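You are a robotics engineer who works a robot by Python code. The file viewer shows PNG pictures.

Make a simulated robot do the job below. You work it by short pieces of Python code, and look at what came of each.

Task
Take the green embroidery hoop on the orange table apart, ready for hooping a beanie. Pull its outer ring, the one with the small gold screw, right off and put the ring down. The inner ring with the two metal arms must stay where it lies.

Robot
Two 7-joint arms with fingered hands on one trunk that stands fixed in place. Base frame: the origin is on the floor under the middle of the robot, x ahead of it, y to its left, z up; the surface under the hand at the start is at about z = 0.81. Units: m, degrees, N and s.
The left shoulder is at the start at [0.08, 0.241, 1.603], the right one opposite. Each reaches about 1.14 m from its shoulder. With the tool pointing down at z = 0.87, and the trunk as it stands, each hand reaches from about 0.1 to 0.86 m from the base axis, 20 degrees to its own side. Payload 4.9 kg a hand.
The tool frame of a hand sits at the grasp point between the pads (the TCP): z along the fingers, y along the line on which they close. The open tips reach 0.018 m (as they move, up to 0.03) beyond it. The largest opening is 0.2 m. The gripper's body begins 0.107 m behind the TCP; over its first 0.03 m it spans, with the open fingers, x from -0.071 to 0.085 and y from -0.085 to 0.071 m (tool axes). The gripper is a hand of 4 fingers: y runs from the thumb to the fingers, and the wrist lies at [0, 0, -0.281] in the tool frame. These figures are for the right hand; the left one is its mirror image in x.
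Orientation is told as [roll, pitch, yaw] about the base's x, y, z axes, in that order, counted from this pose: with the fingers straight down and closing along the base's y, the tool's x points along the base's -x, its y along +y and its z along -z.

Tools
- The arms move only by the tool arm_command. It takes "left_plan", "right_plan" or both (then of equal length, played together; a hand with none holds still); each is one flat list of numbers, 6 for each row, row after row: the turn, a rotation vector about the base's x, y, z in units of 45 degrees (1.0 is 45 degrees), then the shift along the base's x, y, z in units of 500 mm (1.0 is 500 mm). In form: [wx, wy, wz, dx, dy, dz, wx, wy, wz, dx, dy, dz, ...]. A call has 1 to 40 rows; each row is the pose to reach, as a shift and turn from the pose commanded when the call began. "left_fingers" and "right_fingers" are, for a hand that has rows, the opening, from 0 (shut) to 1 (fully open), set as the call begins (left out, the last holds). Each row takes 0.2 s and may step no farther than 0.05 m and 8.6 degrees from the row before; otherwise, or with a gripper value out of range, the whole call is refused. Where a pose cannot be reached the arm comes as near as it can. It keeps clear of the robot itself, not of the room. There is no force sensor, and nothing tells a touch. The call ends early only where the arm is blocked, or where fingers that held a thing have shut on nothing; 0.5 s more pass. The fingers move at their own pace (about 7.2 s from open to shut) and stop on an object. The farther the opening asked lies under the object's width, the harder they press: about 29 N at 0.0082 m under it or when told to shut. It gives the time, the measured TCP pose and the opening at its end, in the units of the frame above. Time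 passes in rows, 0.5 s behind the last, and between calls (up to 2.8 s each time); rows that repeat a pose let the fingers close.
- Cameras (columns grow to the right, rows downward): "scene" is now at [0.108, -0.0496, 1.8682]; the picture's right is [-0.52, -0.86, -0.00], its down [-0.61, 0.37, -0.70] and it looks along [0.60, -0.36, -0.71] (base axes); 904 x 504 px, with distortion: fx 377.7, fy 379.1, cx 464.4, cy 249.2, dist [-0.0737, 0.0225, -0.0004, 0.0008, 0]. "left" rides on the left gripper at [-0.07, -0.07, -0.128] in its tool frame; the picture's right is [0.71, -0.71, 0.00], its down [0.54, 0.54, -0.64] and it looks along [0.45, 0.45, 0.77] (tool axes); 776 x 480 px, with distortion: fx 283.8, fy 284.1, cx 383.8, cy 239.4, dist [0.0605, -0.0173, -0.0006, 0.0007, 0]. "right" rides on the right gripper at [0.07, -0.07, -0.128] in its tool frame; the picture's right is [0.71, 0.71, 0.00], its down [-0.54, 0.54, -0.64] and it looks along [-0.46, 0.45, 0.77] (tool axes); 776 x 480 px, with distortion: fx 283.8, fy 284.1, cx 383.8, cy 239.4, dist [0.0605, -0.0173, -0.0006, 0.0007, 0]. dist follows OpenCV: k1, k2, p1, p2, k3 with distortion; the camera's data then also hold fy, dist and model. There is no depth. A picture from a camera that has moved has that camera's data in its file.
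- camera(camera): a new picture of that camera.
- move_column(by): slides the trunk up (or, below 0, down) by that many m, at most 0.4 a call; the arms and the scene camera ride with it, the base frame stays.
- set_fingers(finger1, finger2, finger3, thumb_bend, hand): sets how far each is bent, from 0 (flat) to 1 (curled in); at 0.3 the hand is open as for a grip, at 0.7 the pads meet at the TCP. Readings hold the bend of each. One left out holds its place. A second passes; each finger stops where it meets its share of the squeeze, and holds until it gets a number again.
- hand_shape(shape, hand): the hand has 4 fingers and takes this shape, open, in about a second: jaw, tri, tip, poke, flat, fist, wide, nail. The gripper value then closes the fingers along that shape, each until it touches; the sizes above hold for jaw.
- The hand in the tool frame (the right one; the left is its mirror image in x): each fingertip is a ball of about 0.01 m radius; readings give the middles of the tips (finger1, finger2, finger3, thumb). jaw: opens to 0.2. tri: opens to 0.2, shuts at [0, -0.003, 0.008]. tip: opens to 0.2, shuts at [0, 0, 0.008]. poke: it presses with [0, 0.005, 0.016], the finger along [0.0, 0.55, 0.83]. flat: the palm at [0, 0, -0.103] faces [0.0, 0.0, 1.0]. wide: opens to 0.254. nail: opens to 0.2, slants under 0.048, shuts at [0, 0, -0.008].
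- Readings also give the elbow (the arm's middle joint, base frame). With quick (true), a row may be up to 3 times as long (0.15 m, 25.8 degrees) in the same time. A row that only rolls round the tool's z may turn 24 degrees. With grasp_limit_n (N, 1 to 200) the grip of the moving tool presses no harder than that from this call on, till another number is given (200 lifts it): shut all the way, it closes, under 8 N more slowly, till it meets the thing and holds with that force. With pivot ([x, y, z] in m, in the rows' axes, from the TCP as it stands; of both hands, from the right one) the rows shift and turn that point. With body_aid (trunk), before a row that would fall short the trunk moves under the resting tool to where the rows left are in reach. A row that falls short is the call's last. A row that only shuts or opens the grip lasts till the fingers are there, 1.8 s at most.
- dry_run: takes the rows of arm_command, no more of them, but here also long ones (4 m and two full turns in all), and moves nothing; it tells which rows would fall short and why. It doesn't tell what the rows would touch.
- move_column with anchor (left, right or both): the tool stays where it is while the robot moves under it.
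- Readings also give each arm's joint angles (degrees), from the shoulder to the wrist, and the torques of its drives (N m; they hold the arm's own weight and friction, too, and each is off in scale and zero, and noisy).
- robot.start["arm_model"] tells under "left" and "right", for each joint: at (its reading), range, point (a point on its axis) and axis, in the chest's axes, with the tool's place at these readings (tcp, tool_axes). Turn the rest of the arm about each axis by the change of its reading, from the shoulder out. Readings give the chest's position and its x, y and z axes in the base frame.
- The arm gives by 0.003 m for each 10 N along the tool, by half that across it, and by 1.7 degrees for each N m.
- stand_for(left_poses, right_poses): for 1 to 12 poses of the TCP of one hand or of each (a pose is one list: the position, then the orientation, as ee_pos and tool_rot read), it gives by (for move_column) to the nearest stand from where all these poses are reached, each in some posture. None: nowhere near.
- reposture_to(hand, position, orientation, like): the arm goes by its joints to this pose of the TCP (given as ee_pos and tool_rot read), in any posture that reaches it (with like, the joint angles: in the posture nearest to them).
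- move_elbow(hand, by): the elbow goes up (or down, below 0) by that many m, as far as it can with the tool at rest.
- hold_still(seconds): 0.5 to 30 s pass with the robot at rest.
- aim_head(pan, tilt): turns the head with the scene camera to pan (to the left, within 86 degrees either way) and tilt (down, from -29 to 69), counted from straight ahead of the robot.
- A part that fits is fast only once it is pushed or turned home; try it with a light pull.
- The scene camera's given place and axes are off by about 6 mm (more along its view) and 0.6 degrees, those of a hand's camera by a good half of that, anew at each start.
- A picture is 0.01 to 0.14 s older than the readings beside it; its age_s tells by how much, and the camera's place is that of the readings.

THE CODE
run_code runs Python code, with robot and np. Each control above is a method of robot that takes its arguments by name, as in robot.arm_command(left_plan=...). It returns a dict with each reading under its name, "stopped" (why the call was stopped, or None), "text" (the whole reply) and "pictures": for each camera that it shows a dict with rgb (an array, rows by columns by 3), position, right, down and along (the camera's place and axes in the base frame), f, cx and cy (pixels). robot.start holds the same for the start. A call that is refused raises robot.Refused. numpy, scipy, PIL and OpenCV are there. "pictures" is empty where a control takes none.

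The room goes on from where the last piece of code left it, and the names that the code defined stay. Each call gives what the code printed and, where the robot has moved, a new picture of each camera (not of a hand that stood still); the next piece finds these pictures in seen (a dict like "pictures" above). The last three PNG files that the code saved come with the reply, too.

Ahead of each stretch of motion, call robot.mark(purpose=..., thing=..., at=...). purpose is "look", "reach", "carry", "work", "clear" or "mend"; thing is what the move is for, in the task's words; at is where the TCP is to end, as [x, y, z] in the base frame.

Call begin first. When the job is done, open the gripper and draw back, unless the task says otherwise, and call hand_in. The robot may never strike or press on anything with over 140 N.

Request:
begin()

```text
The code runs in /workdir/runs/start0.
t: 0.0
left_ee_pos: [0.4964, -0.0201, 1.091]
left_tool_rot: [0.1, 0.1, 0.0]
left_opening: 0.2
left_shape: jaw
left_bend: [0.3, 0.3, 0.3, 0.3]
left_fingertips: [[-0.1101, -0.0002, 0.0079], [-0.0006, 0.1094, 0.0082], [0.1106, -0.0006, 0.0073], [0.0004, -0.1102, 0.0081]]
left_joint angles: [85.5, -53.2, -83.4, 113.9, -53.6, -99.1, 71.4]
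left_joint torques: [-0.71, -17.96, -11.91, 10.35, 0.2, -0.13, -0.03]
left_elbow: [0.0943, -0.1179, 1.3303]
right_ee_pos: [0.4969, -0.6442, 1.053]
right_tool_rot: [0.1, 0.1, 0.0]
right_opening: 0.1999
right_shape: jaw
right_bend: [0.3, 0.3, 0.3, 0.3]
right_fingertips: [[0.1093, 0.0007, 0.0085], [-0.0003, 0.1093, 0.0081], [-0.1087, -0.0004, 0.0081], [-0.0003, -0.11, 0.008]]
right_joint angles: [60.2, 20.1, -20.5, 96.9, 7.6, -115.5, -127.6]
right_joint torques: [0.42, 21.21, 1.36, 15.8, -0.46, 0.63, -0.61]
right_elbow: [0.1898, -0.3989, 1.1989]
trunk travel left (down, up): [-0.621, 0.219]
chest position: [0.0041, -0.0051, 1.6031]
chest axes: [[1.0, 0.0002, -0.0027], [-0.0002, 1.0, 0.003], [0.0027, -0.003, 1.0]]
head pan, tilt: [-31.2, 45.2]
at 0 s; pictures: scene, right, left
```

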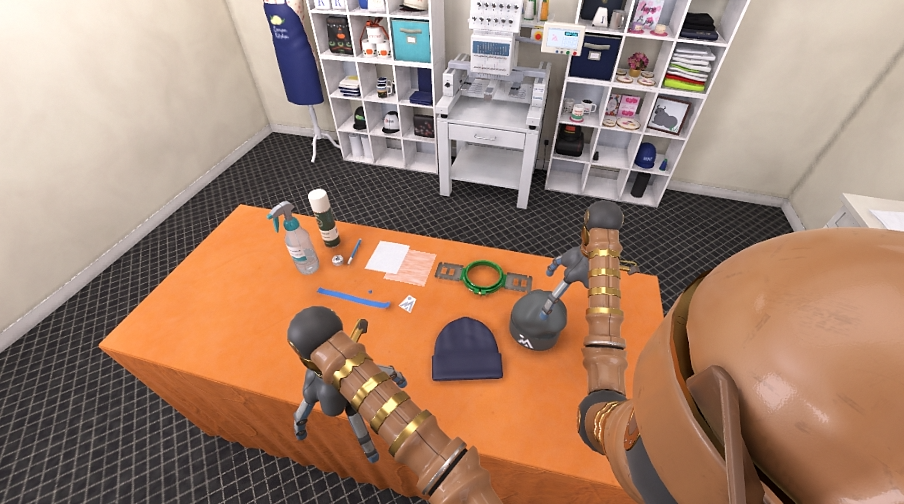

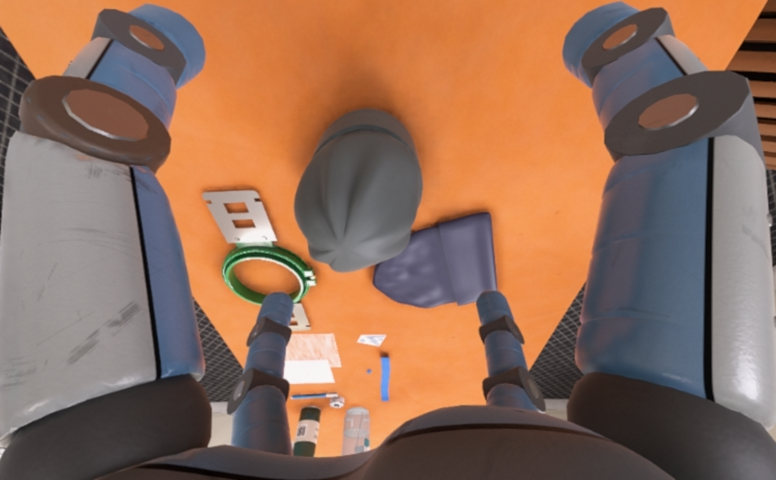

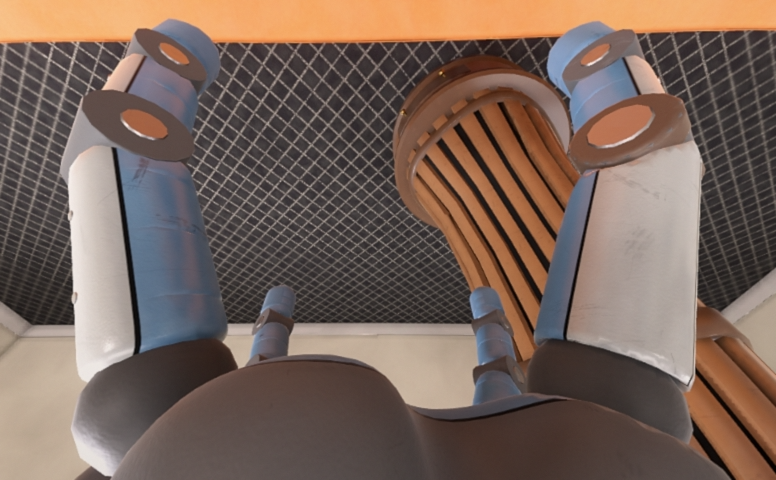

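```python
import cv2, numpy as np
from PIL import Image
S=robot.start
print(S.keys())
P=S['pictures']
for k,p in P.items():
    print(k,{a:b for a,b in p.items() if a!='rgb'})
def crop(p,box,s,name):
    im=Image.fromarray(p['rgb']).crop(box); im=im.resize((int(im.width*s),int(im.height*s)),Image.BICUBIC); im.save(name)
crop(P['scene'],(420,240,560,320),9,'a.png')
crop(P['right'],(190,175,350,345),6,'b.png')
print(S['arm_model'])
```

```text
dict_keys(['stopped', 'text', 't', 'left_ee_pos', 'left_tool_rot', 'left_opening', 'left_shape', 'left_bend', 'left_fingertips', 'left_joint angles', 'left_joint torques', 'left_elbow', 'right_ee_pos', 'right_tool_rot', 'right_opening', 'right_shape', 'right_bend', 'right_fingertips', 'right_joint angles', 'right_joint torques', 'right_elbow', 'trunk travel left (down, up)', 'chest position', 'chest axes', 'head pan, tilt', 'pictures', 'arm_model'])
scene {'position': array([ 0.108 , -0.0496,  1.8682]), 'right': array([-0.5178, -0.8555, -0.0011]), 'down': array([-0.6092,  0.3696, -0.7016]), 'along': array([ 0.6007, -0.3626, -0.7125]), 'f': 377.7, 'cx': 464.4, 'cy': 249.2, 'fy': 379.1, 'dist': array([-0.0737,  0.0225, -0.0004,  0.0008,  0.    ]), 'model': 'radial', 'age_s': 0.112}
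right {'position': array([ 0.4266, -0.7156,  1.1816]), 'right': array([-0.7075,  0.7067,  0.0025]), 'down': array([0.5427, 0.5412, 0.6423]), 'along': array([ 0.4525,  0.4558, -0.7665]), 'f': 283.8, 'cx': 383.8, 'cy': 239.4, 'fy': 284.1, 'dist': array([ 0.0605, -0.0173, -0.0006,  0.0007,  0.    ]), 'model': 'radial', 'age_s': 0.117}
left {'position': array([ 0.5667, -0.0892,  1.2175]), 'right': array([-0.7066, -0.7076, -0.0013]), 'down': array([-0.5421,  0.5401,  0.6438]), 'along': array([-0.4548,  0.4556, -0.7652]), 'f': 283.8, 'cx': 383.8, 'cy': 239.4, 'fy': 284.1, 'dist': array([ 0.0605, -0.0173, -0.0006,  0.0007,  0.    ]), 'model': 'radial', 'age_s': 0.113}
{'left': {'at': [85.5, -53.22, -83.37, 113.95, -53.55, -99.07, 71.37], 'range': [[-107.0, 107.0], [-66.0, 124.0], [-147.0, 147.0], [2.0, 147.0], [-164.0, 164.0], [-115.0, 115.0], [-172.0, 172.0]], 'point': [[0.0753, 0.246, 0.1099], [0.0756, 0.2457, -0.0004], [0.0674, 0.1383, -0.0804], [0.0895, -0.1126, -0.2709], [0.2274, -0.1012, -0.2738], [0.4899, -0.0124, -0.2288], [0.4902, -0.0128, -0.2988]], 'axis': [[-0.0027, 0.003, 1.0], [0.9969, -0.0785, 0.003], [0.0612, 0.8002, 0.5966], [0.0662, -0.5996, 0.7975], [-0.935, -0.3163, -0.1602], [0.3195, -0.9476, 0.006], [-0.0044, 0.0048, 1.0]], 'slides': [False, False, False, False, False, False, False], 'tcp': [0.4911, -0.0138, -0.5095], 'tool_axes': [[-1.0, 0.0, -0.0044], [0.0, 1.0, -0.0048], [0.0044, -0.0048, -1.0]]}, 'right': {'at': [60.25, 20.1, -20.51, 96.91, 7.65, -115.49, -127.57], 'range': [[-107.0, 107.0], [-66.0, 124.0], [-147.0, 147.0], [2.0, 147.0], [-164.0, 164.0], [-115.0, 115.0], [-172.0, 172.0]], 'point': [[0.0753, -0.2359, 0.1114], [0.0756, -0.2362, 0.0011], [0.0988, -0.2766, -0.1247], [0.1837, -0.3953, -0.4048], [0.2887, -0.483, -0.3841], [0.489, -0.6369, -0.2617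], [0.4893, -0.6373, -0.3317]], 'axis': [[0.0027, -0.003, -1.0], [-0.8682, -0.4962, -0.0009], [0.1731, -0.3012, -0.9377], [-0.6503, -0.75, 0.1209], [0.7135, -0.5483, 0.4362], [-0.6098, -0.7926, 0.0011], [0.0045, -0.0048, -1.0]], 'slides': [False, False, False, False, False, False, False], 'tcp': [0.4902, -0.6383, -0.5424], 'tool_axes': [[-1.0, 0.0, -0.0045], [0.0, 1.0, -0.0048], [0.0045, -0.0048, -1.0]]}}
at 0 s; pictures: a.png, b.png
```

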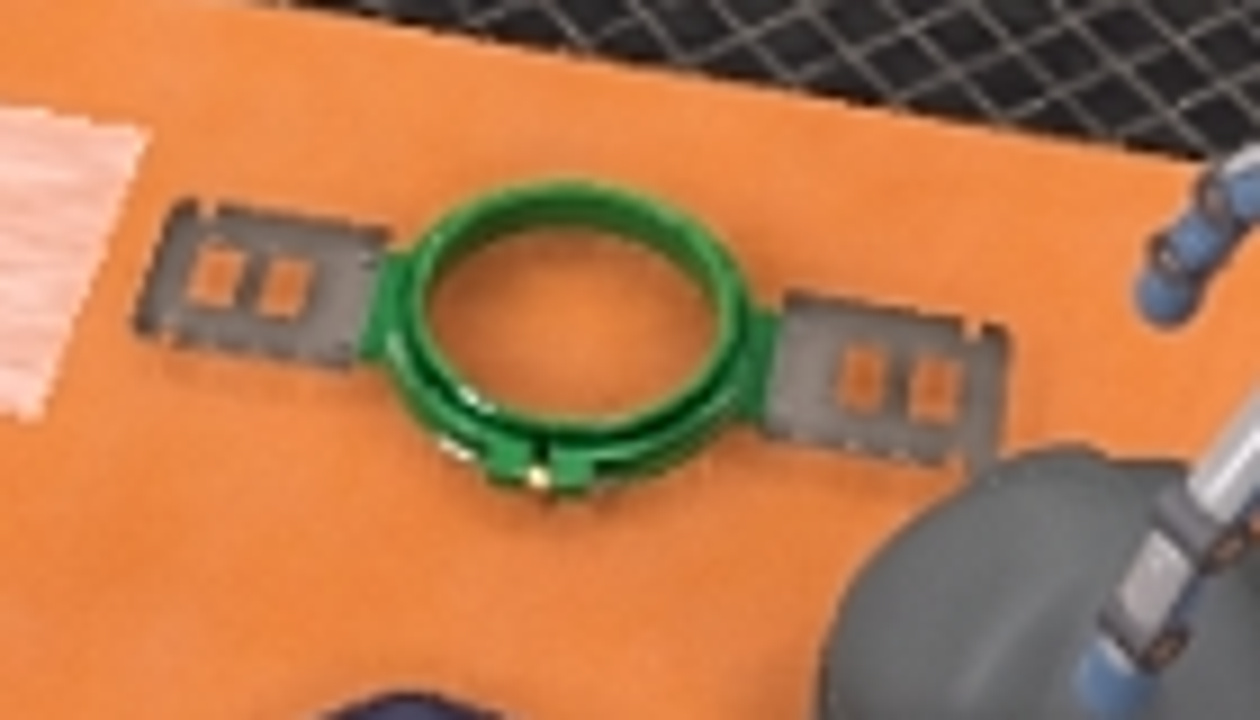

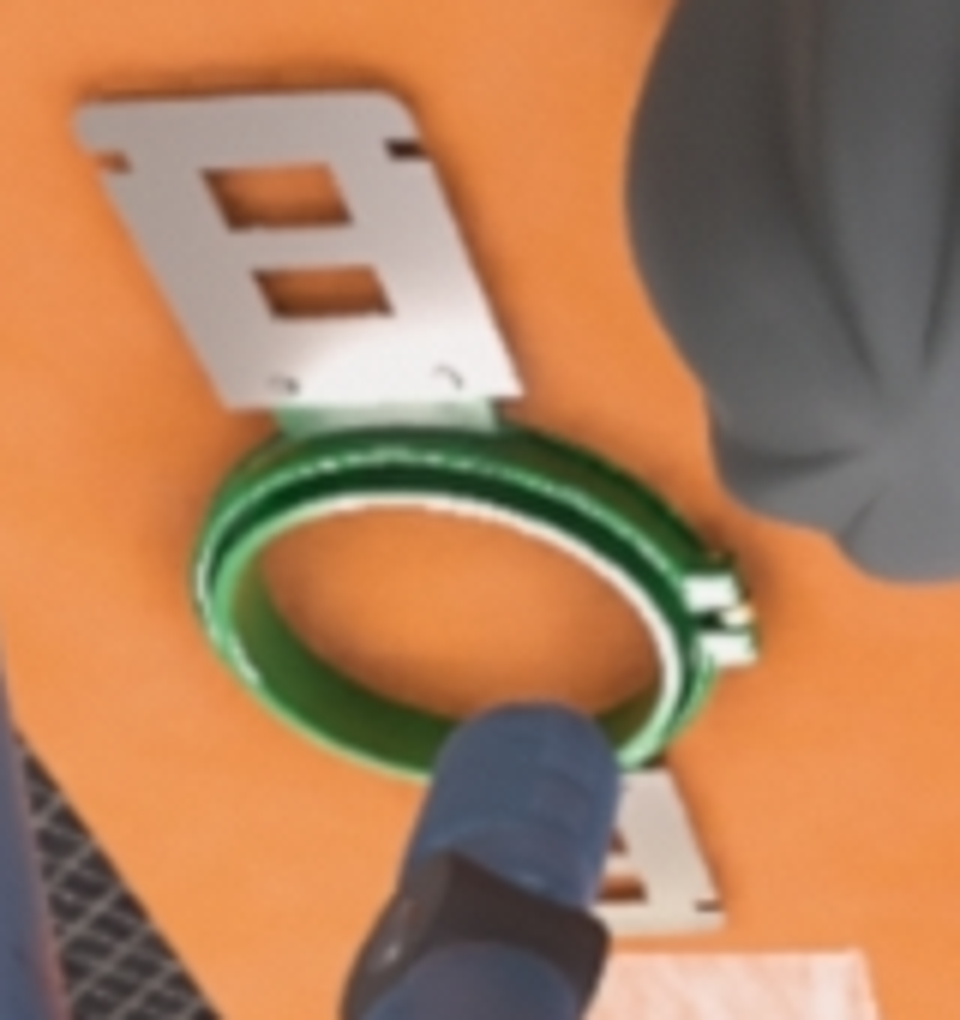

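```python
from scipy.spatial.transform import Rotation as Rot
from scipy.optimize import least_squares
np.set_printoptions(precision=4,suppress=True)
def Kof(p): return np.array([[p['f'],0,p['cx']],[0,p['fy'],p['cy']],[0,0,1.]])
def Rc(p): return np.array([p['right'],p['down'],p['along']])
def ray(p,uv):
    n=cv2.undistortPoints(np.array([[uv]],float),Kof(p),np.array(p['dist'],float))[0,0]
    d=Rc(p).T@np.array([n[0],n[1],1]); return d/np.linalg.norm(d)
def onz(p,uv,z):
    d=ray(p,uv); o=np.array(p['position']); return o+d*(z-o[2])/d[2]
def proj(p,X):
    X=np.atleast_2d(np.array(X,float)); c=(X-p['position'])@Rc(p).T
    return cv2.projectPoints(c,np.zeros(3),np.zeros(3),Kof(p),np.array(p['dist'],float))[0][:,0]
def tri(*obs):
    A=np.zeros((3,3));b=np.zeros(3);L=[]
    for p,uv in obs:
        d=ray(p,uv);M=np.eye(3)-np.outer(d,d);A+=M;b+=M@p['position'];L.append((M,p['position']))
    X=np.linalg.solve(A,b);return X,[round(float(np.linalg.norm(M@(X-o))),4) for M,o in L]
sc,rr=P['scene'],P['right']
a=lambda x,y:(420+x/9-.5,240+y/9-.5)
b=lambda x,y:(190+x/6-.5,175+y/6-.5)
for n,u,v in [('hole outer R',a(935,390),b(278,197)),('hole inner R',a(862,379),b(322,291)),('screw',a(540,476),b(738,612)),('R corner far inner',a(785,292),b(226,407)),('R corner near inner',a(760,437),b(523,396)),('notch far',a(972,330),b(112,160)),('L near outer',a(133,332),b(725,925)),('paper corner',a(42,417),b(862,950))]:
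    print(n,*tri((sc,u),(rr,v)), onz(sc,u,.815),onz(rr,v,.815))
```

```text
hole outer R [ 0.7623 -0.6978  0.7957] [0.0094, 0.0094] [ 0.7405 -0.6796  0.815 ] [ 0.7568 -0.7014  0.815 ]
hole inner R [ 0.7818 -0.6751  0.7969] [0.0094, 0.0094] [ 0.7604 -0.658   0.815 ] [ 0.7766 -0.6795  0.815 ]
screw [ 0.7965 -0.5265  0.8113] [0.0069, 0.0069] [ 0.7864 -0.5209  0.815 ] [ 0.8021 -0.5282  0.815 ]
R corner far inner [ 0.8334 -0.6738  0.802 ] [0.0099, 0.0099] [ 0.8141 -0.6585  0.815 ] [ 0.8325 -0.6784  0.815 ]
R corner near inner [ 0.775  -0.6183  0.8006] [0.0078, 0.0078] [ 0.7575 -0.6058  0.815 ] [ 0.7716 -0.6231  0.815 ]
notch far [ 0.7801 -0.7315  0.7961] [0.0101, 0.0101] [ 0.7578 -0.7117  0.815 ] [ 0.7751 -0.7347  0.815 ]
L near outer [ 0.9459 -0.425   0.8086] [0.0058, 0.0058] [ 0.9341 -0.4193  0.815 ] [ 0.946  -0.4292  0.815 ]
paper corner [ 0.9286 -0.3737  0.8045] [0.0058, 0.0058] [ 0.9138 -0.3675  0.815 ] [ 0.9234 -0.3818  0.815 ]
at 0 s; pictures: none, as the robot has not moved
```

```python
def ortho(p,z,x0,x1,y0,y1,res,name=None,grid=.1):
    xs=np.arange(x1,x0,-res);ys=np.arange(y1,y0,-res)
    X,Y=np.meshgrid(xs,ys,indexing='ij');W=np.stack([X,Y,np.full_like(X,z)],-1).reshape(-1,3)
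    c=(W-p['position'])@Rc(p).T
    x=c[:,0]/c[:,2];y=c[:,1]/c[:,2];k1,k2,p1,p2,k3=p['dist'];r2=x*x+y*y;f=1+k1*r2+k2*r2*r2
    u=p['f']*(x*f+2*p1*x*y+p2*(r2+2*x*x))+p['cx'];v=p['fy']*(y*f+p1*(r2+2*y*y)+2*p2*x*y)+p['cy']
    u[(c[:,2]<=0)|(r2>3.5)]=-10
    im=cv2.remap(np.ascontiguousarray(p['rgb']),u.reshape(X.shape).astype('f4'),v.reshape(X.shape).astype('f4'),cv2.INTER_CUBIC)
    if grid:
        for g in np.arange(np.ceil(x0/grid)*grid,x1,grid):
            r=int(round((x1-g)/res));im[min(r,len(im)-1),::4]=255;cv2.putText(im,'%.2f'%g,(2,r-2),0,.4,(255,255,255),1)
        for g in np.arange(np.ceil(y0/grid)*grid,y1,grid):
            r=int(round((y1-g)/res));im[::4,min(r,im.shape[1]-1)]=255;cv2.putText(im,'%.2f'%g,(r+2,12),0,.4,(255,255,255),1)
    if name: Image.fromarray(im).save(name)
    return im
ortho(sc,.81,-.1,1.6,-1.2,.6,.0017,'a.png')
ortho(rr,.81,-.1,1.6,-1.2,.6,.0017,'b.png')
print(robot.stand_for(right_poses=[[.845,-.575,.83,0,0,0]]))
```

```text
{'stopped': None, 'text': 'by: None', 'by': None, 'pictures': {}}
at 0 s; pictures: scene, a.png, b.png
```

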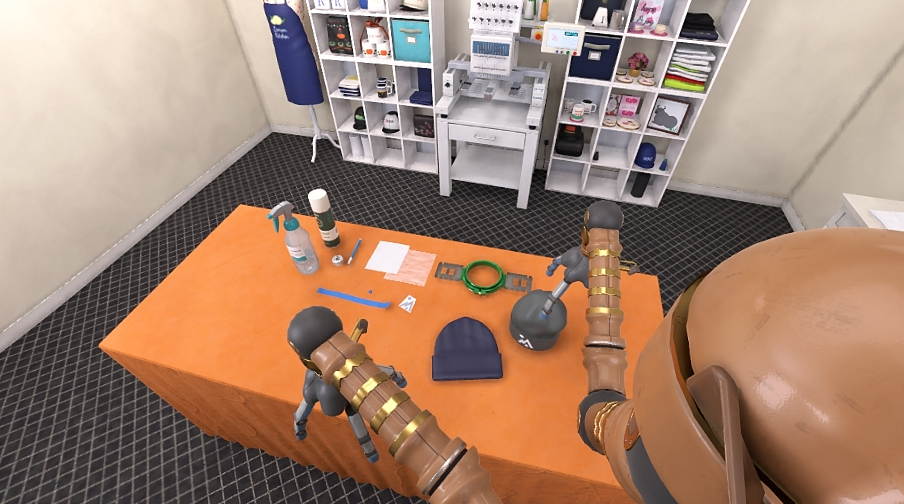

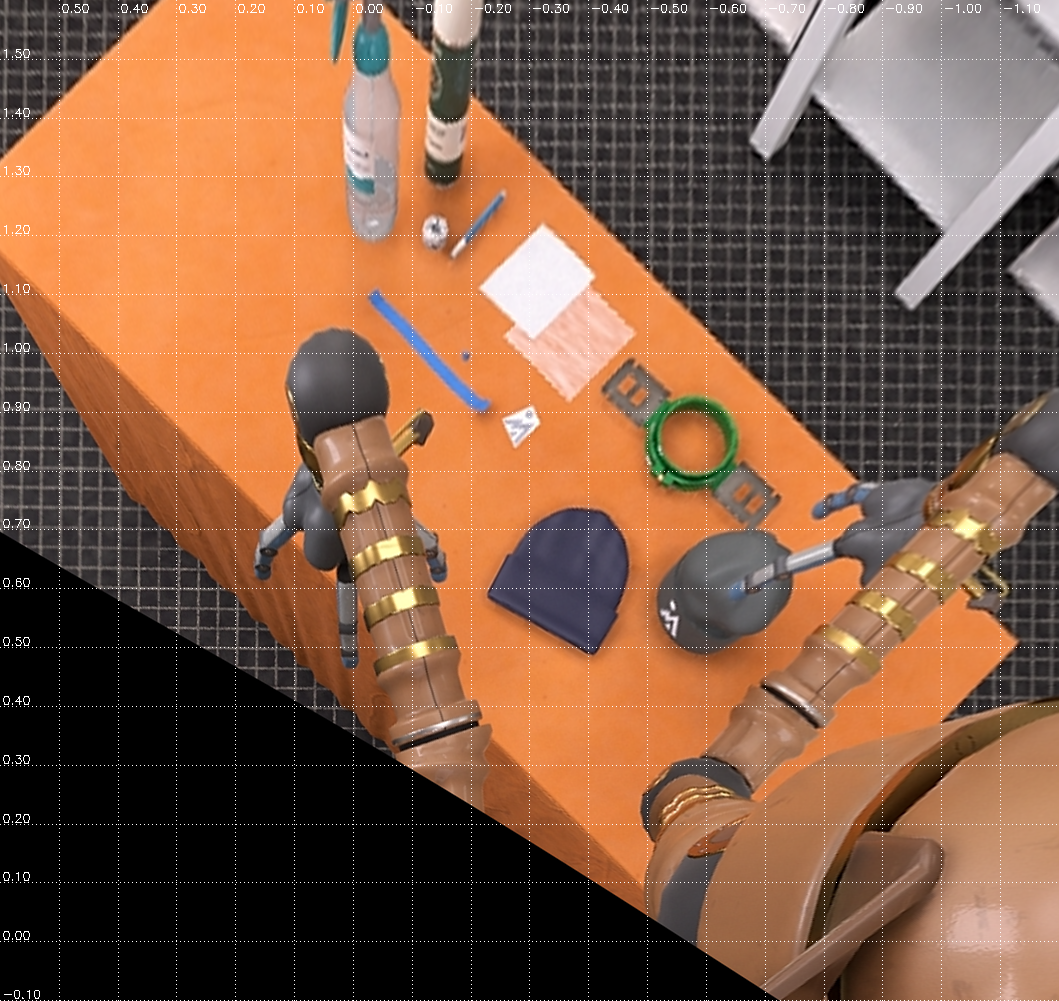

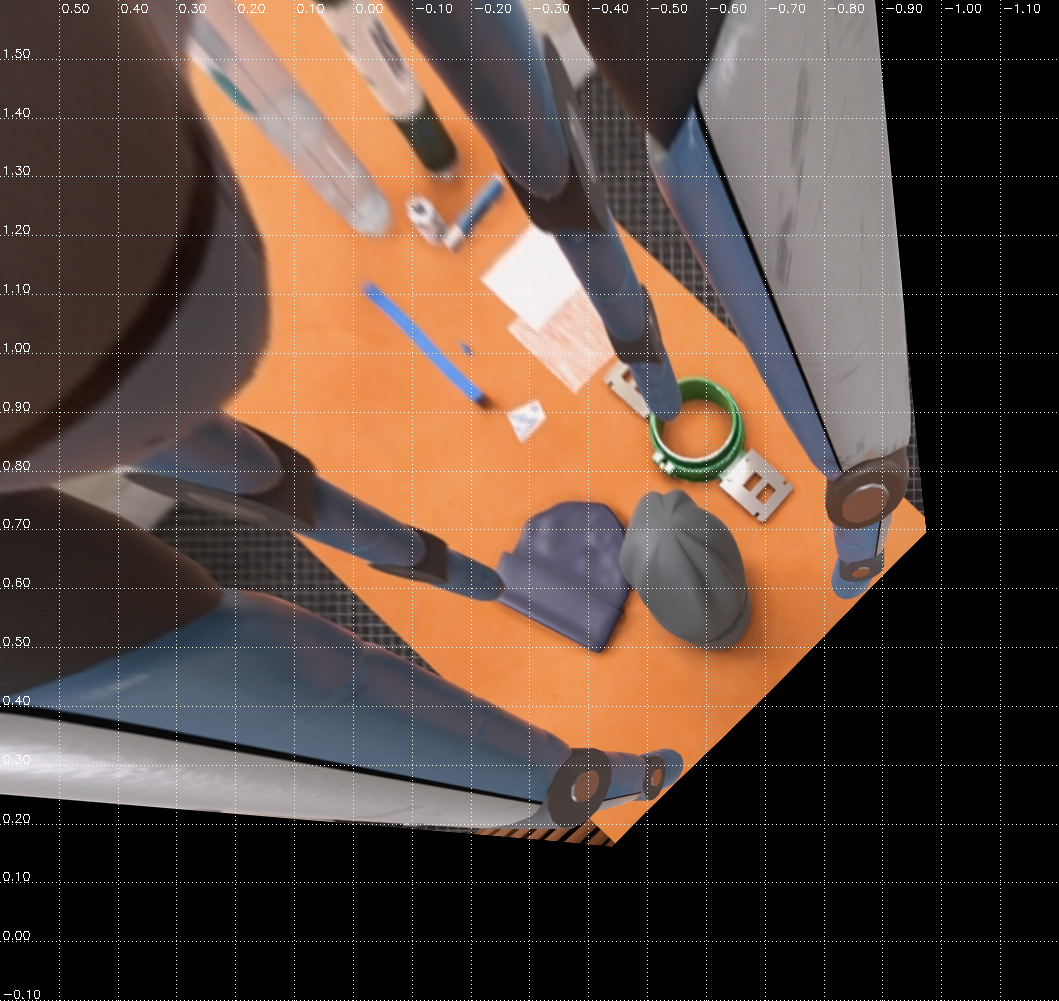

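```python
AM=S['arm_model']
C0=np.array(S['chest position']);CA=np.array(S['chest axes']).T
def fk(h,q,dz=0,full=False):
    m=AM[h];R=np.eye(3);t=np.zeros(3);pts=[]
    for i in range(7):
        p=np.array(m['point'][i]);ax=np.array(m['axis'][i]);ax=ax/np.linalg.norm(ax)
        pts.append(R@p+t)
        Ri=Rot.from_rotvec(ax*np.radians(q[i]-m['at'][i])).as_matrix()
        t=t+R@(p-Ri@p);R=R@Ri
    T=R@np.array(m['tcp'])+t;A=R@np.array(m['tool_axes']).T
    c=C0+[0,0,dz]
    if full: return CA@T+c,CA@A,np.array([CA@p+c for p in pts])
    return CA@T+c,CA@A
for h in('left','right'):
    print(fk(h,AM[h]['at'],full=True))
    for e in (2,10,20,30,40,50):
        q=list(AM[h]['at']);q[3]=e;_,_,pt=fk(h,q,full=True);print(e,np.linalg.norm(pt[5]-pt[1]))
R0=np.diag([-1,1,-1.])
def R2rpy(R): return Rot.from_matrix(R@R0.T).as_euler('xyz',degrees=True)
def rpy2R(r): return Rot.from_euler('xyz',r,degrees=True).as_matrix()@R0
```

```text
(array([ 0.4938, -0.0173,  1.0922]), array([[-1.    , -0.0002,  0.0017],
       [-0.0002,  1.    , -0.0018],
       [-0.0017, -0.0018, -1.    ]]), array([[ 0.0796,  0.2406,  1.7135],
       [ 0.0796,  0.2406,  1.6032],
       [ 0.0713,  0.1335,  1.5229],
       [ 0.0929, -0.1169,  1.3316],
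       [ 0.2308, -0.1054,  1.3284],
       [ 0.4934, -0.0167,  1.3729],
       [ 0.4935, -0.0169,  1.3029]]))
2 0.861384290080165
10 0.864017375882342
20 0.8613990010310787
30 0.852235269690469
40 0.8365962489317118
50 0.8146015690431708
(array([ 0.493 , -0.6417,  1.0575]), array([[-1.    , -0.0002,  0.0018],
       [-0.0002,  1.    , -0.0018],
       [-0.0018, -0.0018, -1.    ]]), array([[ 0.0797, -0.2413,  1.7136],
       [ 0.0798, -0.2413,  1.6033],
       [ 0.1026, -0.2813,  1.4773],
       [ 0.1868, -0.3991,  1.1966],
       [ 0.2919, -0.4869,  1.2168],
       [ 0.4925, -0.6411,  1.3382],
       [ 0.4926, -0.6413,  1.2682]]))
2 0.8613014617371563
10 0.8639388650132466
20 0.8613265056604996
30 0.8521694530625141
40 0.8365377419688322
50 0.8145509628799242
at 0 s; pictures: none, as the robot has not moved
```

```python
shR=np.array([.08,-.241]);shL=np.array([.08,.241])
H=np.array([.85,-.58])
u=(H-shR)/np.linalg.norm(H-shR);print(np.linalg.norm(H-shR))
for d in (.7,.76,.78,.8,.81,.82,.83,.84):
    p=shR+u*d
    print(d,[robot.stand_for(right_poses=[[p[0],p[1],.835,0,0,y]])['by'] for y in (0,-90,90)])
def tiltR(az,t,yaw=0):
    ax=np.array([np.sin(np.radians(az)),-np.cos(np.radians(az)),0])
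    return Rot.from_rotvec(ax*np.radians(t)).as_matrix()@rpy2R([0,0,yaw])
for t in (2,4,6,10,15):
    R=tiltR(-24,t,4);print(t,R[:,2],robot.stand_for(right_poses=[[*H,.835,*R2rpy(R)]])['by'])
for t in (50,60,70,80):
    R=tiltR(-41,t,0);print(t,R[:,2],robot.stand_for(left_poses=[[.89,-.475,.835,*R2rpy(R)]])['by'])
print(robot.dry_run(right_plan=[0,0,0,(.85-.4969)/.5,(-.58+.6442)/.5,(.835-1.053)/.5])['text'])
```

```text
0.8413209851180463
0.7 [-0.4, -0.4, -0.4]
0.76 [-0.4, -0.4, -0.4]
0.78 [-0.4, -0.4, -0.4]
0.8 [-0.4, -0.4, -0.4]
0.81 [-0.4, -0.4, -0.4]
0.82 [-0.5, -0.5, -0.5]
0.83 [None, None, None]
0.84 [None, None, None]
2 [ 0.0319 -0.0142 -0.9994] None
4 [ 0.0637 -0.0284 -0.9976] None
6 [ 0.0955 -0.0425 -0.9945] -0.4
10 [ 0.1586 -0.0706 -0.9848] -0.4
15 [ 0.2364 -0.1053 -0.9659] -0.4
50 [ 0.5781 -0.5026 -0.6428] None
60 [ 0.6536 -0.5682 -0.5   ] None
70 [ 0.7092 -0.6165 -0.342 ] -0.6
80 [ 0.7432 -0.6461 -0.1736] -0.6
right hand would fall short: row 1 (row 1: the arm is stretched; short by 0.124 m and 0.0 degrees; the last pose is in reach with the trunk moved by -0.3 m; with body_aid the robot looks for a place from which the rows are in reach)
right fingertips at the last pose, as now bent (base frame): [[0.739, -0.579, 0.829], [0.848, -0.47, 0.829], [0.957, -0.579, 0.829], [0.848, -0.689, 0.829]]
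at 0 s; pictures: scene
```

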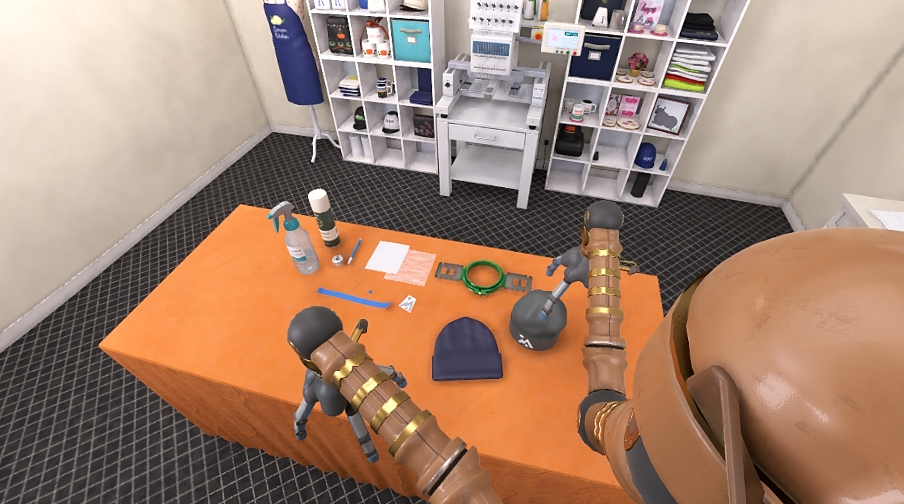

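```python
Rt=rpy2R(S['right_tool_rot']);Tt=np.array(S['right_ee_pos'])
def tl(uv,axis,val):
    d=Rt.T@ray(rr,uv);o=Rt.T@(rr['position']-Tt);return o+d*(val-o[axis])/d[axis]
print('f1 distal',tl((148,37),1,-.0105),'mid',tl((97,112),1,-.012),'mid edges',tl((20,105),1,-.012),tl((170,145),1,-.012),'dist edges',tl((98,14),1,-.0105),tl((186,68),1,-.0105))
print('f2 distal',tl((268,337),0,.0105),'mid',tl((240,388),0,.012))
print(proj(rr,[Tt+Rt@np.array(t) for t in S['right_fingertips']]))
crop(rr,(200,270,330,480),5,'a.png')
crop(sc,(270,295,430,475),6,'b.png')
i1=ortho(sc,.812,.68,1.02,-.76,-.38,.0006,grid=.05);i2=ortho(rr,.812,.68,1.02,-.76,-.38,.0006,grid=.05)
Image.fromarray(np.hstack([i1,i2])).save('c.png')
print('cap top',tri((sc,(541,298)),(rr,(346,243))))
```

```text
f1 distal [ 0.1529 -0.0105 -0.2817] mid [ 0.1867 -0.012  -0.2621] mid edges [ 0.1681 -0.012  -0.2245] [ 0.2696 -0.012  -0.3718] dist edges [ 0.14   -0.0105 -0.2487] [ 0.1815 -0.0105 -0.3343]
f2 distal [ 0.0105 -0.0481 -0.0929] mid [ 0.012  -0.0505 -0.1048]
[[575.6841  67.3159]
 [485.2273 302.8548]
 [283.0893 301.944 ]
 [192.6381  65.3155]]
cap top (array([ 0.5856, -0.6066,  0.9564]), [0.0044, 0.0044])
at 0 s; pictures: a.png, b.png, c.png
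```

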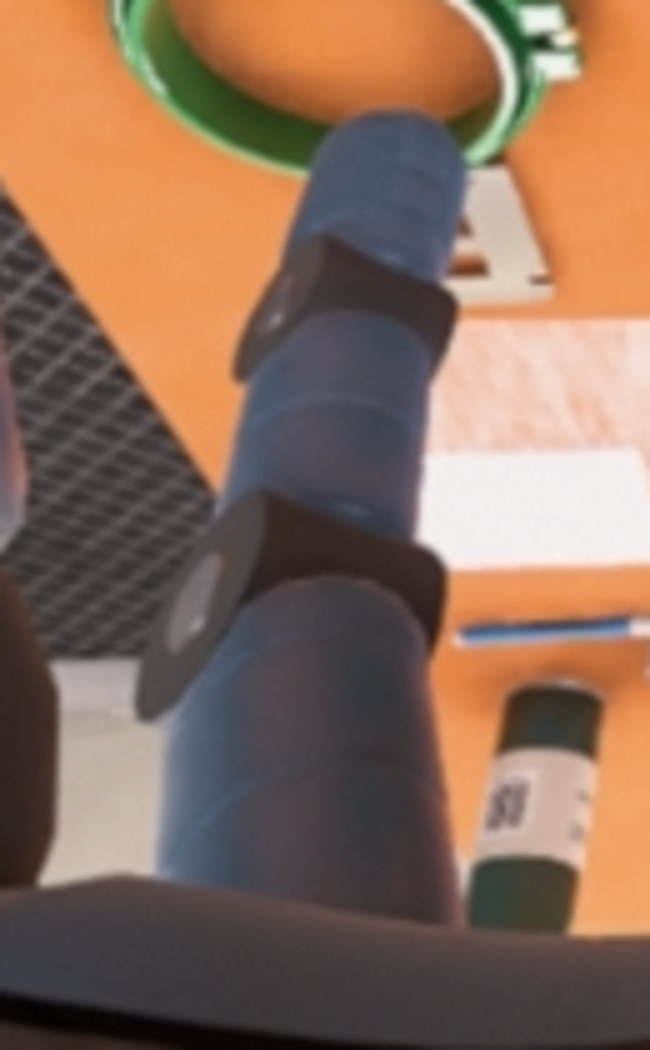

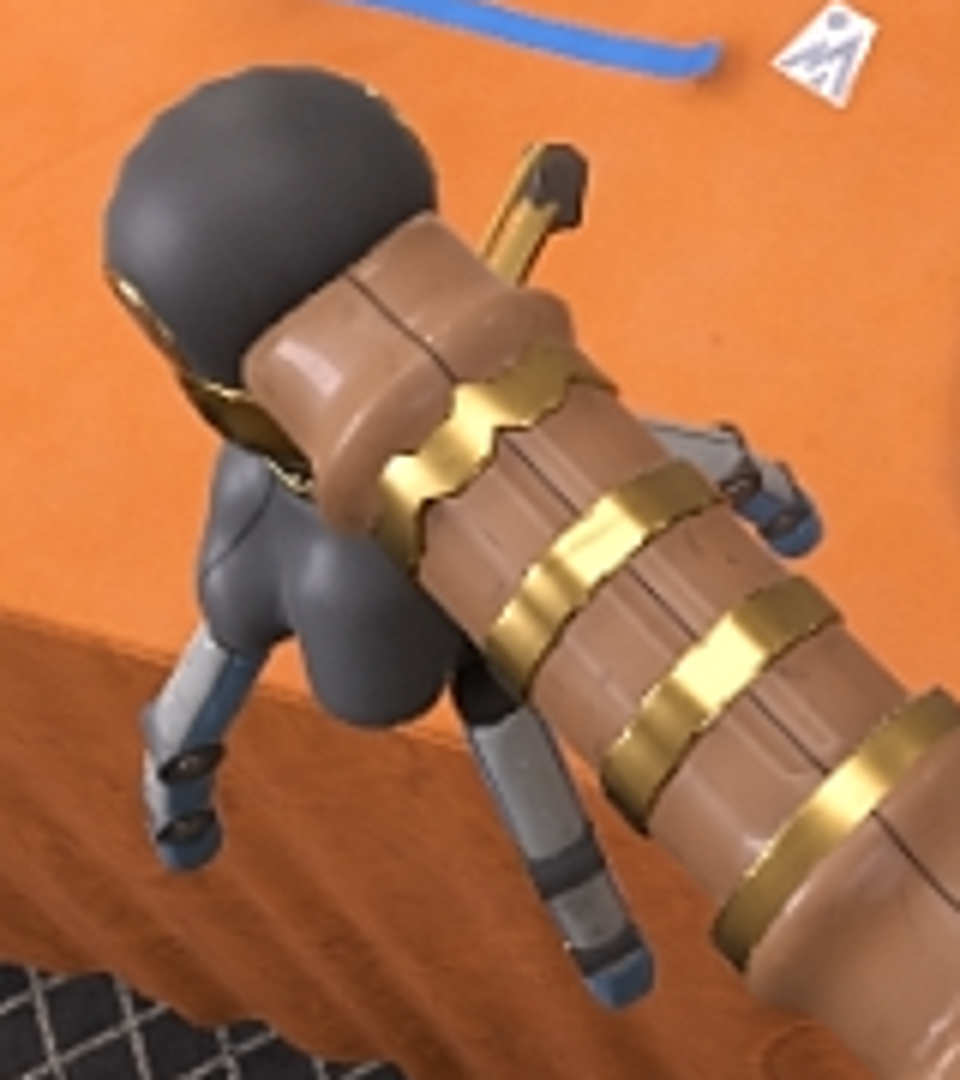

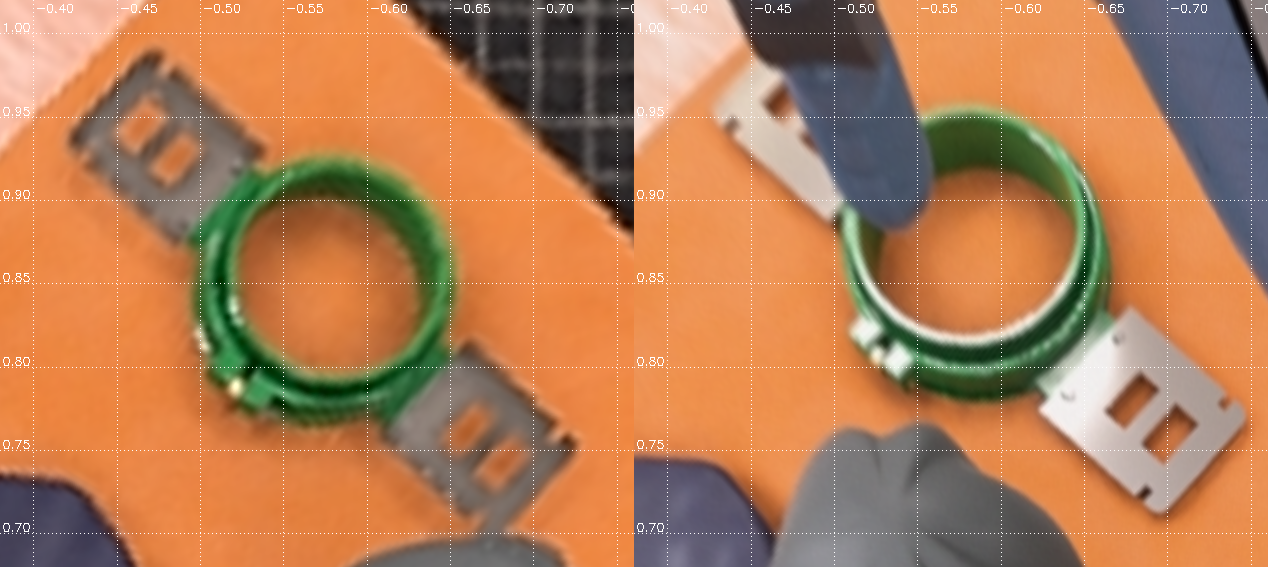

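```python
print('thumb distal',tl((148,37),0,.0105),'mid',tl((97,112),0,.012),'mid edges',tl((20,105),0,.012),tl((170,145),0,.012),'dist edges',tl((98,14),0,.0105),tl((186,68),0,.0105))
print('f1 distal',tl((619,37),1,-.0105),'mid',tl((669,111),1,-.012))
print('f3 distal',tl((255,333),1,-.0105),'mid',tl((239,390),1,-.012))
# bulge of left hand from scene
Rl=rpy2R(S['left_tool_rot']);Tl=np.array(S['left_ee_pos'])
for r,z in[(.05,-.12),(.06,-.12),(.07,-.12),(.06,-.14),(.07,-.14)]:
    print(r,z,(proj(sc,Tl+Rl@np.array([r*.707,r*.707,z]))-[270,295])*6)
print((proj(sc,[Tl+Rl@np.array(t) for t in S['left_fingertips']+[[0,0,-.281],[-.07,-.07,-.128]]])-[270,295])*6)
print(np.dot(Tl+[0,0,.13]-sc['position'],sc['along'])/377.7/6,np.dot(Tl+[0,0,.281]-sc['position'],sc['along'])/377.7/6)
```

```text
thumb distal [ 0.0105 -0.1154 -0.0171] mid [ 0.012  -0.101  -0.0613] mid edges [ 0.012  -0.1067 -0.0711] [ 0.012  -0.0886 -0.0571] dist edges [ 0.0105 -0.1236 -0.0249] [ 0.0105 -0.104  -0.0173]
f1 distal [ 0.1151 -0.0105 -0.0154] mid [ 0.1007 -0.012  -0.0599]
f3 distal [-0.1119 -0.0105 -0.021 ] mid [-0.0973 -0.012  -0.0615]
0.05 -0.12 [[364.8227 639.1617]]
0.06 -0.12 [[349.1994 671.3317]]
0.07 -0.12 [[333.2998 704.0883]]
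0.06 -0.14 [[330.6518 643.5315]]
0.07 -0.14 [[314.1989 676.7801]]
[[423.7494 406.8317]
 [220.3901 811.6158]
 [648.4625 940.6391]
 [809.3696 504.9968]
 [292.8344 199.0738]
 [564.3582 207.6903]]
0.00030171440296531646 0.00025423955520254184
at 0 s; pictures: none, as the robot has not moved
```

```python
from scipy.spatial.transform import Slerp
cmd={h:(np.array(S[h+'_ee_pos']),rpy2R(S[h+'_tool_rot'])) for h in('left','right')}
def ease(n):
    t=np.arange(1,n+1)/n;return t*t*(3-2*t)
def line(h,p,R,n,start=None):
    p0,R0_=start or cmd[h];R=R0_ if R is None else R
    w=Rot.from_matrix(R@R0_.T).as_rotvec()
    return [(p0+(np.array(p)-p0)*s,Rot.from_rotvec(w*s).as_matrix()@R0_) for s in ease(n)]
def rows(h,path):
    p0,Ra=cmd[h];o=[]
    for p,R in path: o+=list(np.degrees(Rot.from_matrix(R@Ra.T).as_rotvec())/45)+list((p-p0)/.5)
    return [float(v) for v in o]
def dry(**k): print(robot.dry_run(**{h+'_plan':rows(h,p) for h,p in k.items()})['text'])
def go(left=None,right=None,**k):
    global last
    a={h+'_plan':rows(h,p) for h,p in(('left',left),('right',right)) if p}
    last=robot.arm_command(**a,**k)
    for h,p in(('left',left),('right',right)):
        if p: cmd[h]=p[-1]
    print(last['text']);return last
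RL=tiltR(-43,72,2)
RR=rpy2R([0,0,8])
pl=line('left',[.855,-.395,1.10],RL,18)
pr=line('right',[.828,-.572,1.10],RR,18)
print(RL)
dry(left=pl,right=pr)
for h,p,sh in(('left',pl,shL),('right',pr,shR)):
    w=p[-1][0]-p[-1][1][:,2]*.281;print(h,w,np.linalg.norm(w-[*sh,1.603]),np.linalg.norm(w-[0,0,.15]-[*sh,1.073]))
```

```text
[[-0.6421  0.3224  0.6956]
 [-0.3681  0.6662 -0.6486]
 [-0.6725 -0.6725 -0.309 ]]
left hand would fall short: row 14, 15, 16, 17, 18 (row 14: joint 1 at its end (1 is at the shoulder); short by 0.016 m and 2.0 degrees; another posture of the arm reaches the last pose; with body_aid the robot looks for a place from which the rows are in reach)
left fingertips at the last pose, as now bent (base frame): [[0.931, -0.359, 1.172], [0.896, -0.326, 1.024], [0.79, -0.44, 1.024], [0.824, -0.472, 1.172]]
right fingertips at the last pose, as now bent (base frame): [[0.718, -0.586, 1.094], [0.811, -0.463, 1.094], [0.934, -0.556, 1.094], [0.841, -0.68, 1.094]]
left [ 0.6595 -0.2127  1.1868] 0.8455462422071877 0.7369274842407562
right [ 0.828 -0.572  1.381] 0.8475547179976051 0.8330840293751887
at 0 s; pictures: scene
```

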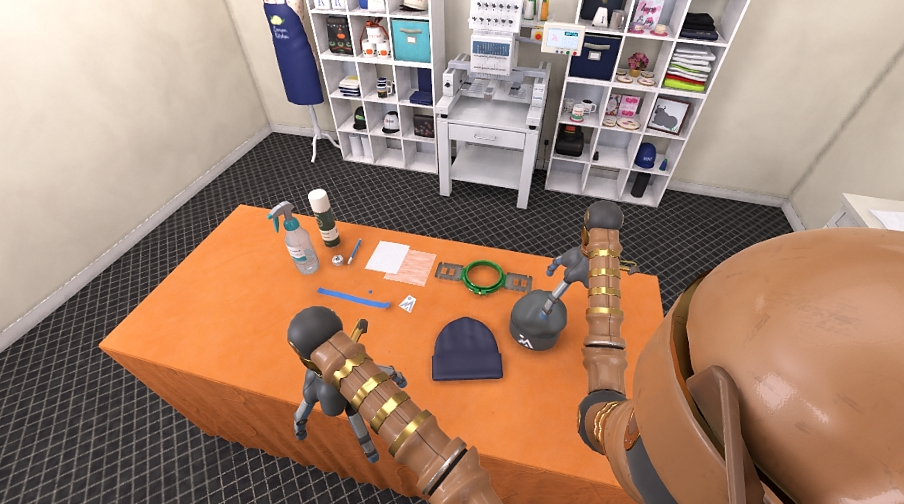

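```python
def ik(h,p,R,q0,dz=0,w=2e-5):
    lo,hi=np.array(AM[h]['range']).T
    def f(q):
        T,A=fk(h,q,dz);return np.r_[T-p,.3*Rot.from_matrix(A@R.T).as_rotvec(),w*(q-np.array(q0))]
    s=least_squares(f,np.clip(q0,lo+1,hi-1),bounds=(lo,hi));return s.x,np.linalg.norm(s.fun[:6])
RLs=tiltR(-43,62,2)
PLs=np.array([.84,-.385,1.09])
qL,e=ik('left',PLs,RLs,[-38,50,0,35,0,-15,45]);print(qL,e)
qL2,e=ik('left',PLs,RLs,[-38,50,0,35,0,-15,-135]);print(qL2,e)
print(ik('left',np.array([.935,-.475,.86]),RL,qL,-.53))
q0=np.array(AM['left']['at'])
for s in np.linspace(0,1,11):
    T,A,pt=fk('left',q0+(qL-q0)*s,full=True);print(round(s,1),T,A[:,2],pt[3],pt[5])
print(ik('right',pr[-1][0],RR,AM['right']['at']))
print(ik('right',np.array([.853,-.58,.83]),RR,[30,70,0,30,0,-100,-100],-.53))
```

```text
[-51.5341  44.8231  35.2043  43.1997   7.9787 -25.2581  98.2568] 1.3954338497565724e-05
[ -15.6816   54.919   -74.3765   43.2111    7.841   -19.2597 -171.9995] 2.4181373495925012e-05
(array([-45.3423,  71.5354,  32.7174,  24.4825,  -4.1795, -22.9624,
       106.8387]), np.float64(1.698624431517711e-05))
0.0 [ 0.4938 -0.0173  1.0922] [ 0.0017 -0.0018 -1.    ] [ 0.0929 -0.1169  1.3316] [ 0.4934 -0.0167  1.3729]
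0.1 [ 0.4259 -0.002   0.9603] [-0.0404  0.1131 -0.9928] [ 0.024  -0.0546  1.2693] [ 0.4373 -0.0337  1.239 ]
0.2 [0.3844 0.0595 0.854 ] [-0.0279  0.2147 -0.9763] [-0.0116  0.0263  1.2192] [ 0.3923 -0.0007  1.1281]
0.3 [0.3904 0.1432 0.7819] [ 0.0342  0.2863 -0.9576] [-0.0096  0.1102  1.1828] [0.3808 0.0629 1.0507]
0.4 [0.4491 0.2177 0.7471] [ 0.1383  0.3135 -0.9395] [0.027  0.181  1.1612] [0.4103 0.1297 1.0108]
0.5 [0.5499 0.2536 0.748 ] [ 0.2729  0.2838 -0.9193] [0.0894 0.2258 1.1544] [0.4733 0.174  1.006 ]
0.6 [0.6705 0.2319 0.7797] [ 0.4199  0.1896 -0.8876] [0.164  0.2366 1.1621] [0.5527 0.1787 1.0289]
0.7 [0.7834 0.1462 0.8361] [ 0.5544  0.0322 -0.8317] [0.2358 0.2116 1.1831] [0.6279 0.1372 1.0696]
0.8 [0.8622 0.0031 0.9106] [ 0.6482 -0.173  -0.7416] [0.2904 0.1552 1.2159] [0.6803 0.0517 1.1187]
0.9 [ 0.8856 -0.1813  0.997 ] [ 0.6804 -0.3962 -0.6166] [0.317  0.077  1.2588] [ 0.6947 -0.0701  1.1701]
1.0 [ 0.84  -0.385  1.09 ] [ 0.6458 -0.6022 -0.4695] [ 0.3094 -0.0102  1.3099] [ 0.6588 -0.2159  1.2218]
(array([  28.5236,   59.4024,  -16.6075,   33.2485,   14.2394,  -91.5249,
       -117.495 ]), np.float64(3.528919079904998e-05))
(array([  24.8098,   75.7399,   -3.967 ,   35.071 ,    4.1016, -110.7359,
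       -120.3663]), np.float64(2.599587013943309e-06))
at 0 s; pictures: none, as the robot has not moved
```

```python
Rm=tiltR(-43,35,2);Pm=np.array([.64,-.17,1.09])
qm,e=ik('left',Pm,Rm,[-36,15,0,90,0,-60,110]);print(qm,e)
robot.mark(purpose='reach',thing='metal arm of the inner ring',at=[.84,-.385,1.09])
try:
    last=robot.reposture_to(hand='left',position=Pm.tolist(),orientation=R2rpy(Rm).tolist(),like=qm.tolist());print(last['text']);cmd['left']=(Pm,Rm)
except robot.Refused as e: print('refused',e)
```

```text
[-36.8052  13.59     3.0737 102.1171   4.7151 -81.1072 126.3078] 2.847415242548095e-06
t: 8.8
left_ee_pos: [0.6396, -0.1703, 1.0912]
left_tool_rot: [-26.3, -24.1, 7.5]
left_opening: 0.2
left_shape: jaw
left_bend: [0.3, 0.3, 0.3, 0.3]
left_fingertips: [[-0.1101, -0.0002, 0.0079], [-0.0006, 0.1094, 0.0082], [0.1106, -0.0006, 0.0073], [0.0004, -0.1102, 0.0081]]
left_joint angles: [-36.5, 13.0, 2.6, 103.2, 4.6, -81.3, 126.4]
left_joint torques: [-0.65, 18.52, -0.45, 17.52, 0.3, 0.85, 0.03]
left_elbow: [0.1976, 0.1585, 1.1758]
right_ee_pos: [0.4971, -0.6441, 1.0531]
right_tool_rot: [0.1, 0.1, 0.0]
right_opening: 0.1999
right_shape: jaw
right_bend: [0.3, 0.3, 0.3, 0.3]
right_fingertips: [[0.1093, 0.0007, 0.0085], [-0.0003, 0.1093, 0.0081], [-0.1087, -0.0004, 0.0081], [-0.0003, -0.11, 0.008]]
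right_joint angles: [60.3, 20.2, -20.5, 96.8, 7.7, -115.5, -127.6]
right_joint torques: [0.87, 20.75, 1.0, 15.6, -0.5, 0.61, -0.64]
right_elbow: [0.1865, -0.3993, 1.197]
trunk travel left (down, up): [-0.621, 0.219]
chest position: [0.0048, -0.0043, 1.6027]
chest axes: [[1.0, 0.0, -0.0032], [0.0, 1.0, 0.0023], [0.0032, -0.0023, 1.0]]
head pan, tilt: [-31.2, 45.2]
at 9 s; pictures: scene, left
```

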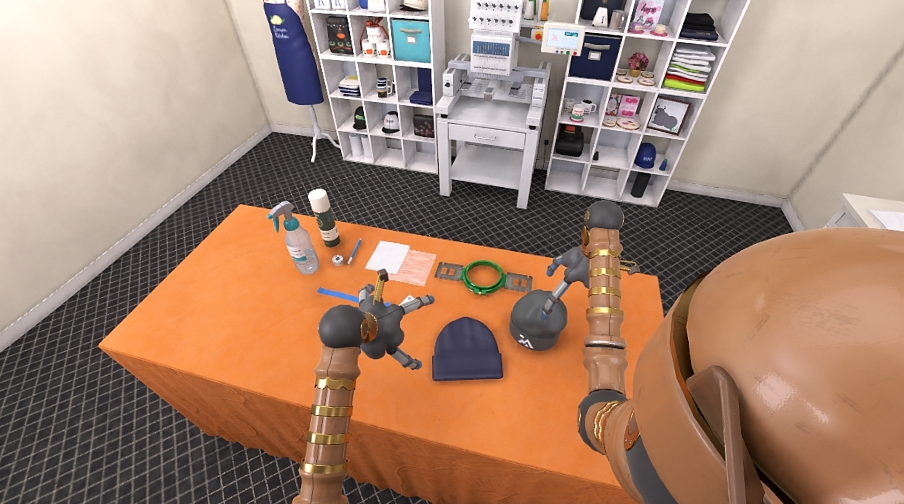

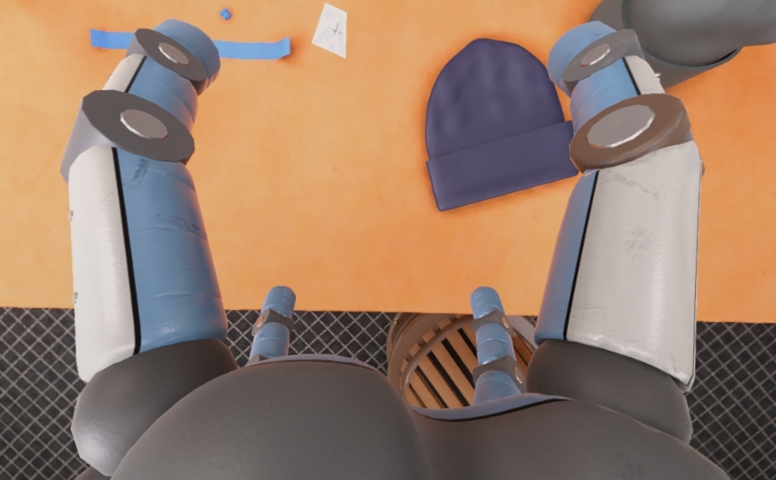

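```python
L1=seen['left']
RLs=tiltR(-43,70,2)
pl=line('left',[.845,-.385,1.10],RLs,13)
pr=line('right',[.826,-.572,1.10],RR,13)
d=robot.dry_run(left_plan=rows('left',pl),right_plan=rows('right',pr))['text'];print(d)
if 'fall short' not in d:
    robot.mark(purpose='reach',thing='green embroidery hoop',at=[.826,-.572,1.10])
    go(pl,pr,left_fingers=.45,right_fingers=.9)
```

```text
every row is in reach
left fingertips at the last pose, as now bent (base frame): [[0.923, -0.351, 1.17], [0.884, -0.315, 1.024], [0.778, -0.429, 1.024], [0.817, -0.465, 1.17]]
right fingertips at the last pose, as now bent (base frame): [[0.716, -0.586, 1.094], [0.809, -0.463, 1.094], [0.932, -0.556, 1.094], [0.839, -0.68, 1.094]]
t: 12.6
left_ee_pos: [0.8447, -0.3854, 1.1009]
left_tool_rot: [-62.4, -41.5, 27.9]
left_opening: 0.0913
left_shape: jaw
left_bend: [0.52, 0.52, 0.52, 0.52]
left_fingertips: [[-0.0536, 0.0003, 0.0078], [0.0001, 0.0537, 0.0079], [0.054, -0.0001, 0.0084], [0.0008, -0.0549, 0.0083]]
left_joint angles: [-37.7, 38.7, -0.8, 46.2, 17.2, -15.6, 117.2]
left_joint torques: [-1.16, 30.28, 0.25, 18.68, 0.32, 1.53, 0.02]
left_elbow: [0.3248, 0.0474, 1.2779]
right_ee_pos: [0.8246, -0.5723, 1.1012]
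right_tool_rot: [-0.2, 0.0, 8.0]
right_opening: 0.1771
right_shape: jaw
right_bend: [0.34, 0.34, 0.34, 0.35]
right_fingertips: [[0.099, 0.0004, 0.0083], [0.0, 0.0985, 0.0083], [-0.0992, 0.0003, 0.0083], [0.0, -0.0997, 0.0077]]
right_joint angles: [30.9, 56.6, -20.7, 40.6, 17.0, -94.6, -115.7]
right_joint torques: [0.89, 33.92, 1.91, 15.4, -0.47, 0.69, -0.6]
right_elbow: [0.4265, -0.4317, 1.3908]
left joints allow a turn about the tool's z of: [360.0, -180.0]
right joints allow a turn about the tool's z of: [300.0, -60.0]
trunk travel left (down, up): [-0.621, 0.219]
chest position: [0.0093, -0.0047, 1.603]
chest axes: [[1.0, 0.0, -0.0051], [0.0, 1.0, 0.0029], [0.0051, -0.0029, 1.0]]
head pan, tilt: [-31.2, 45.2]
at 13 s; pictures: scene, right, left
```

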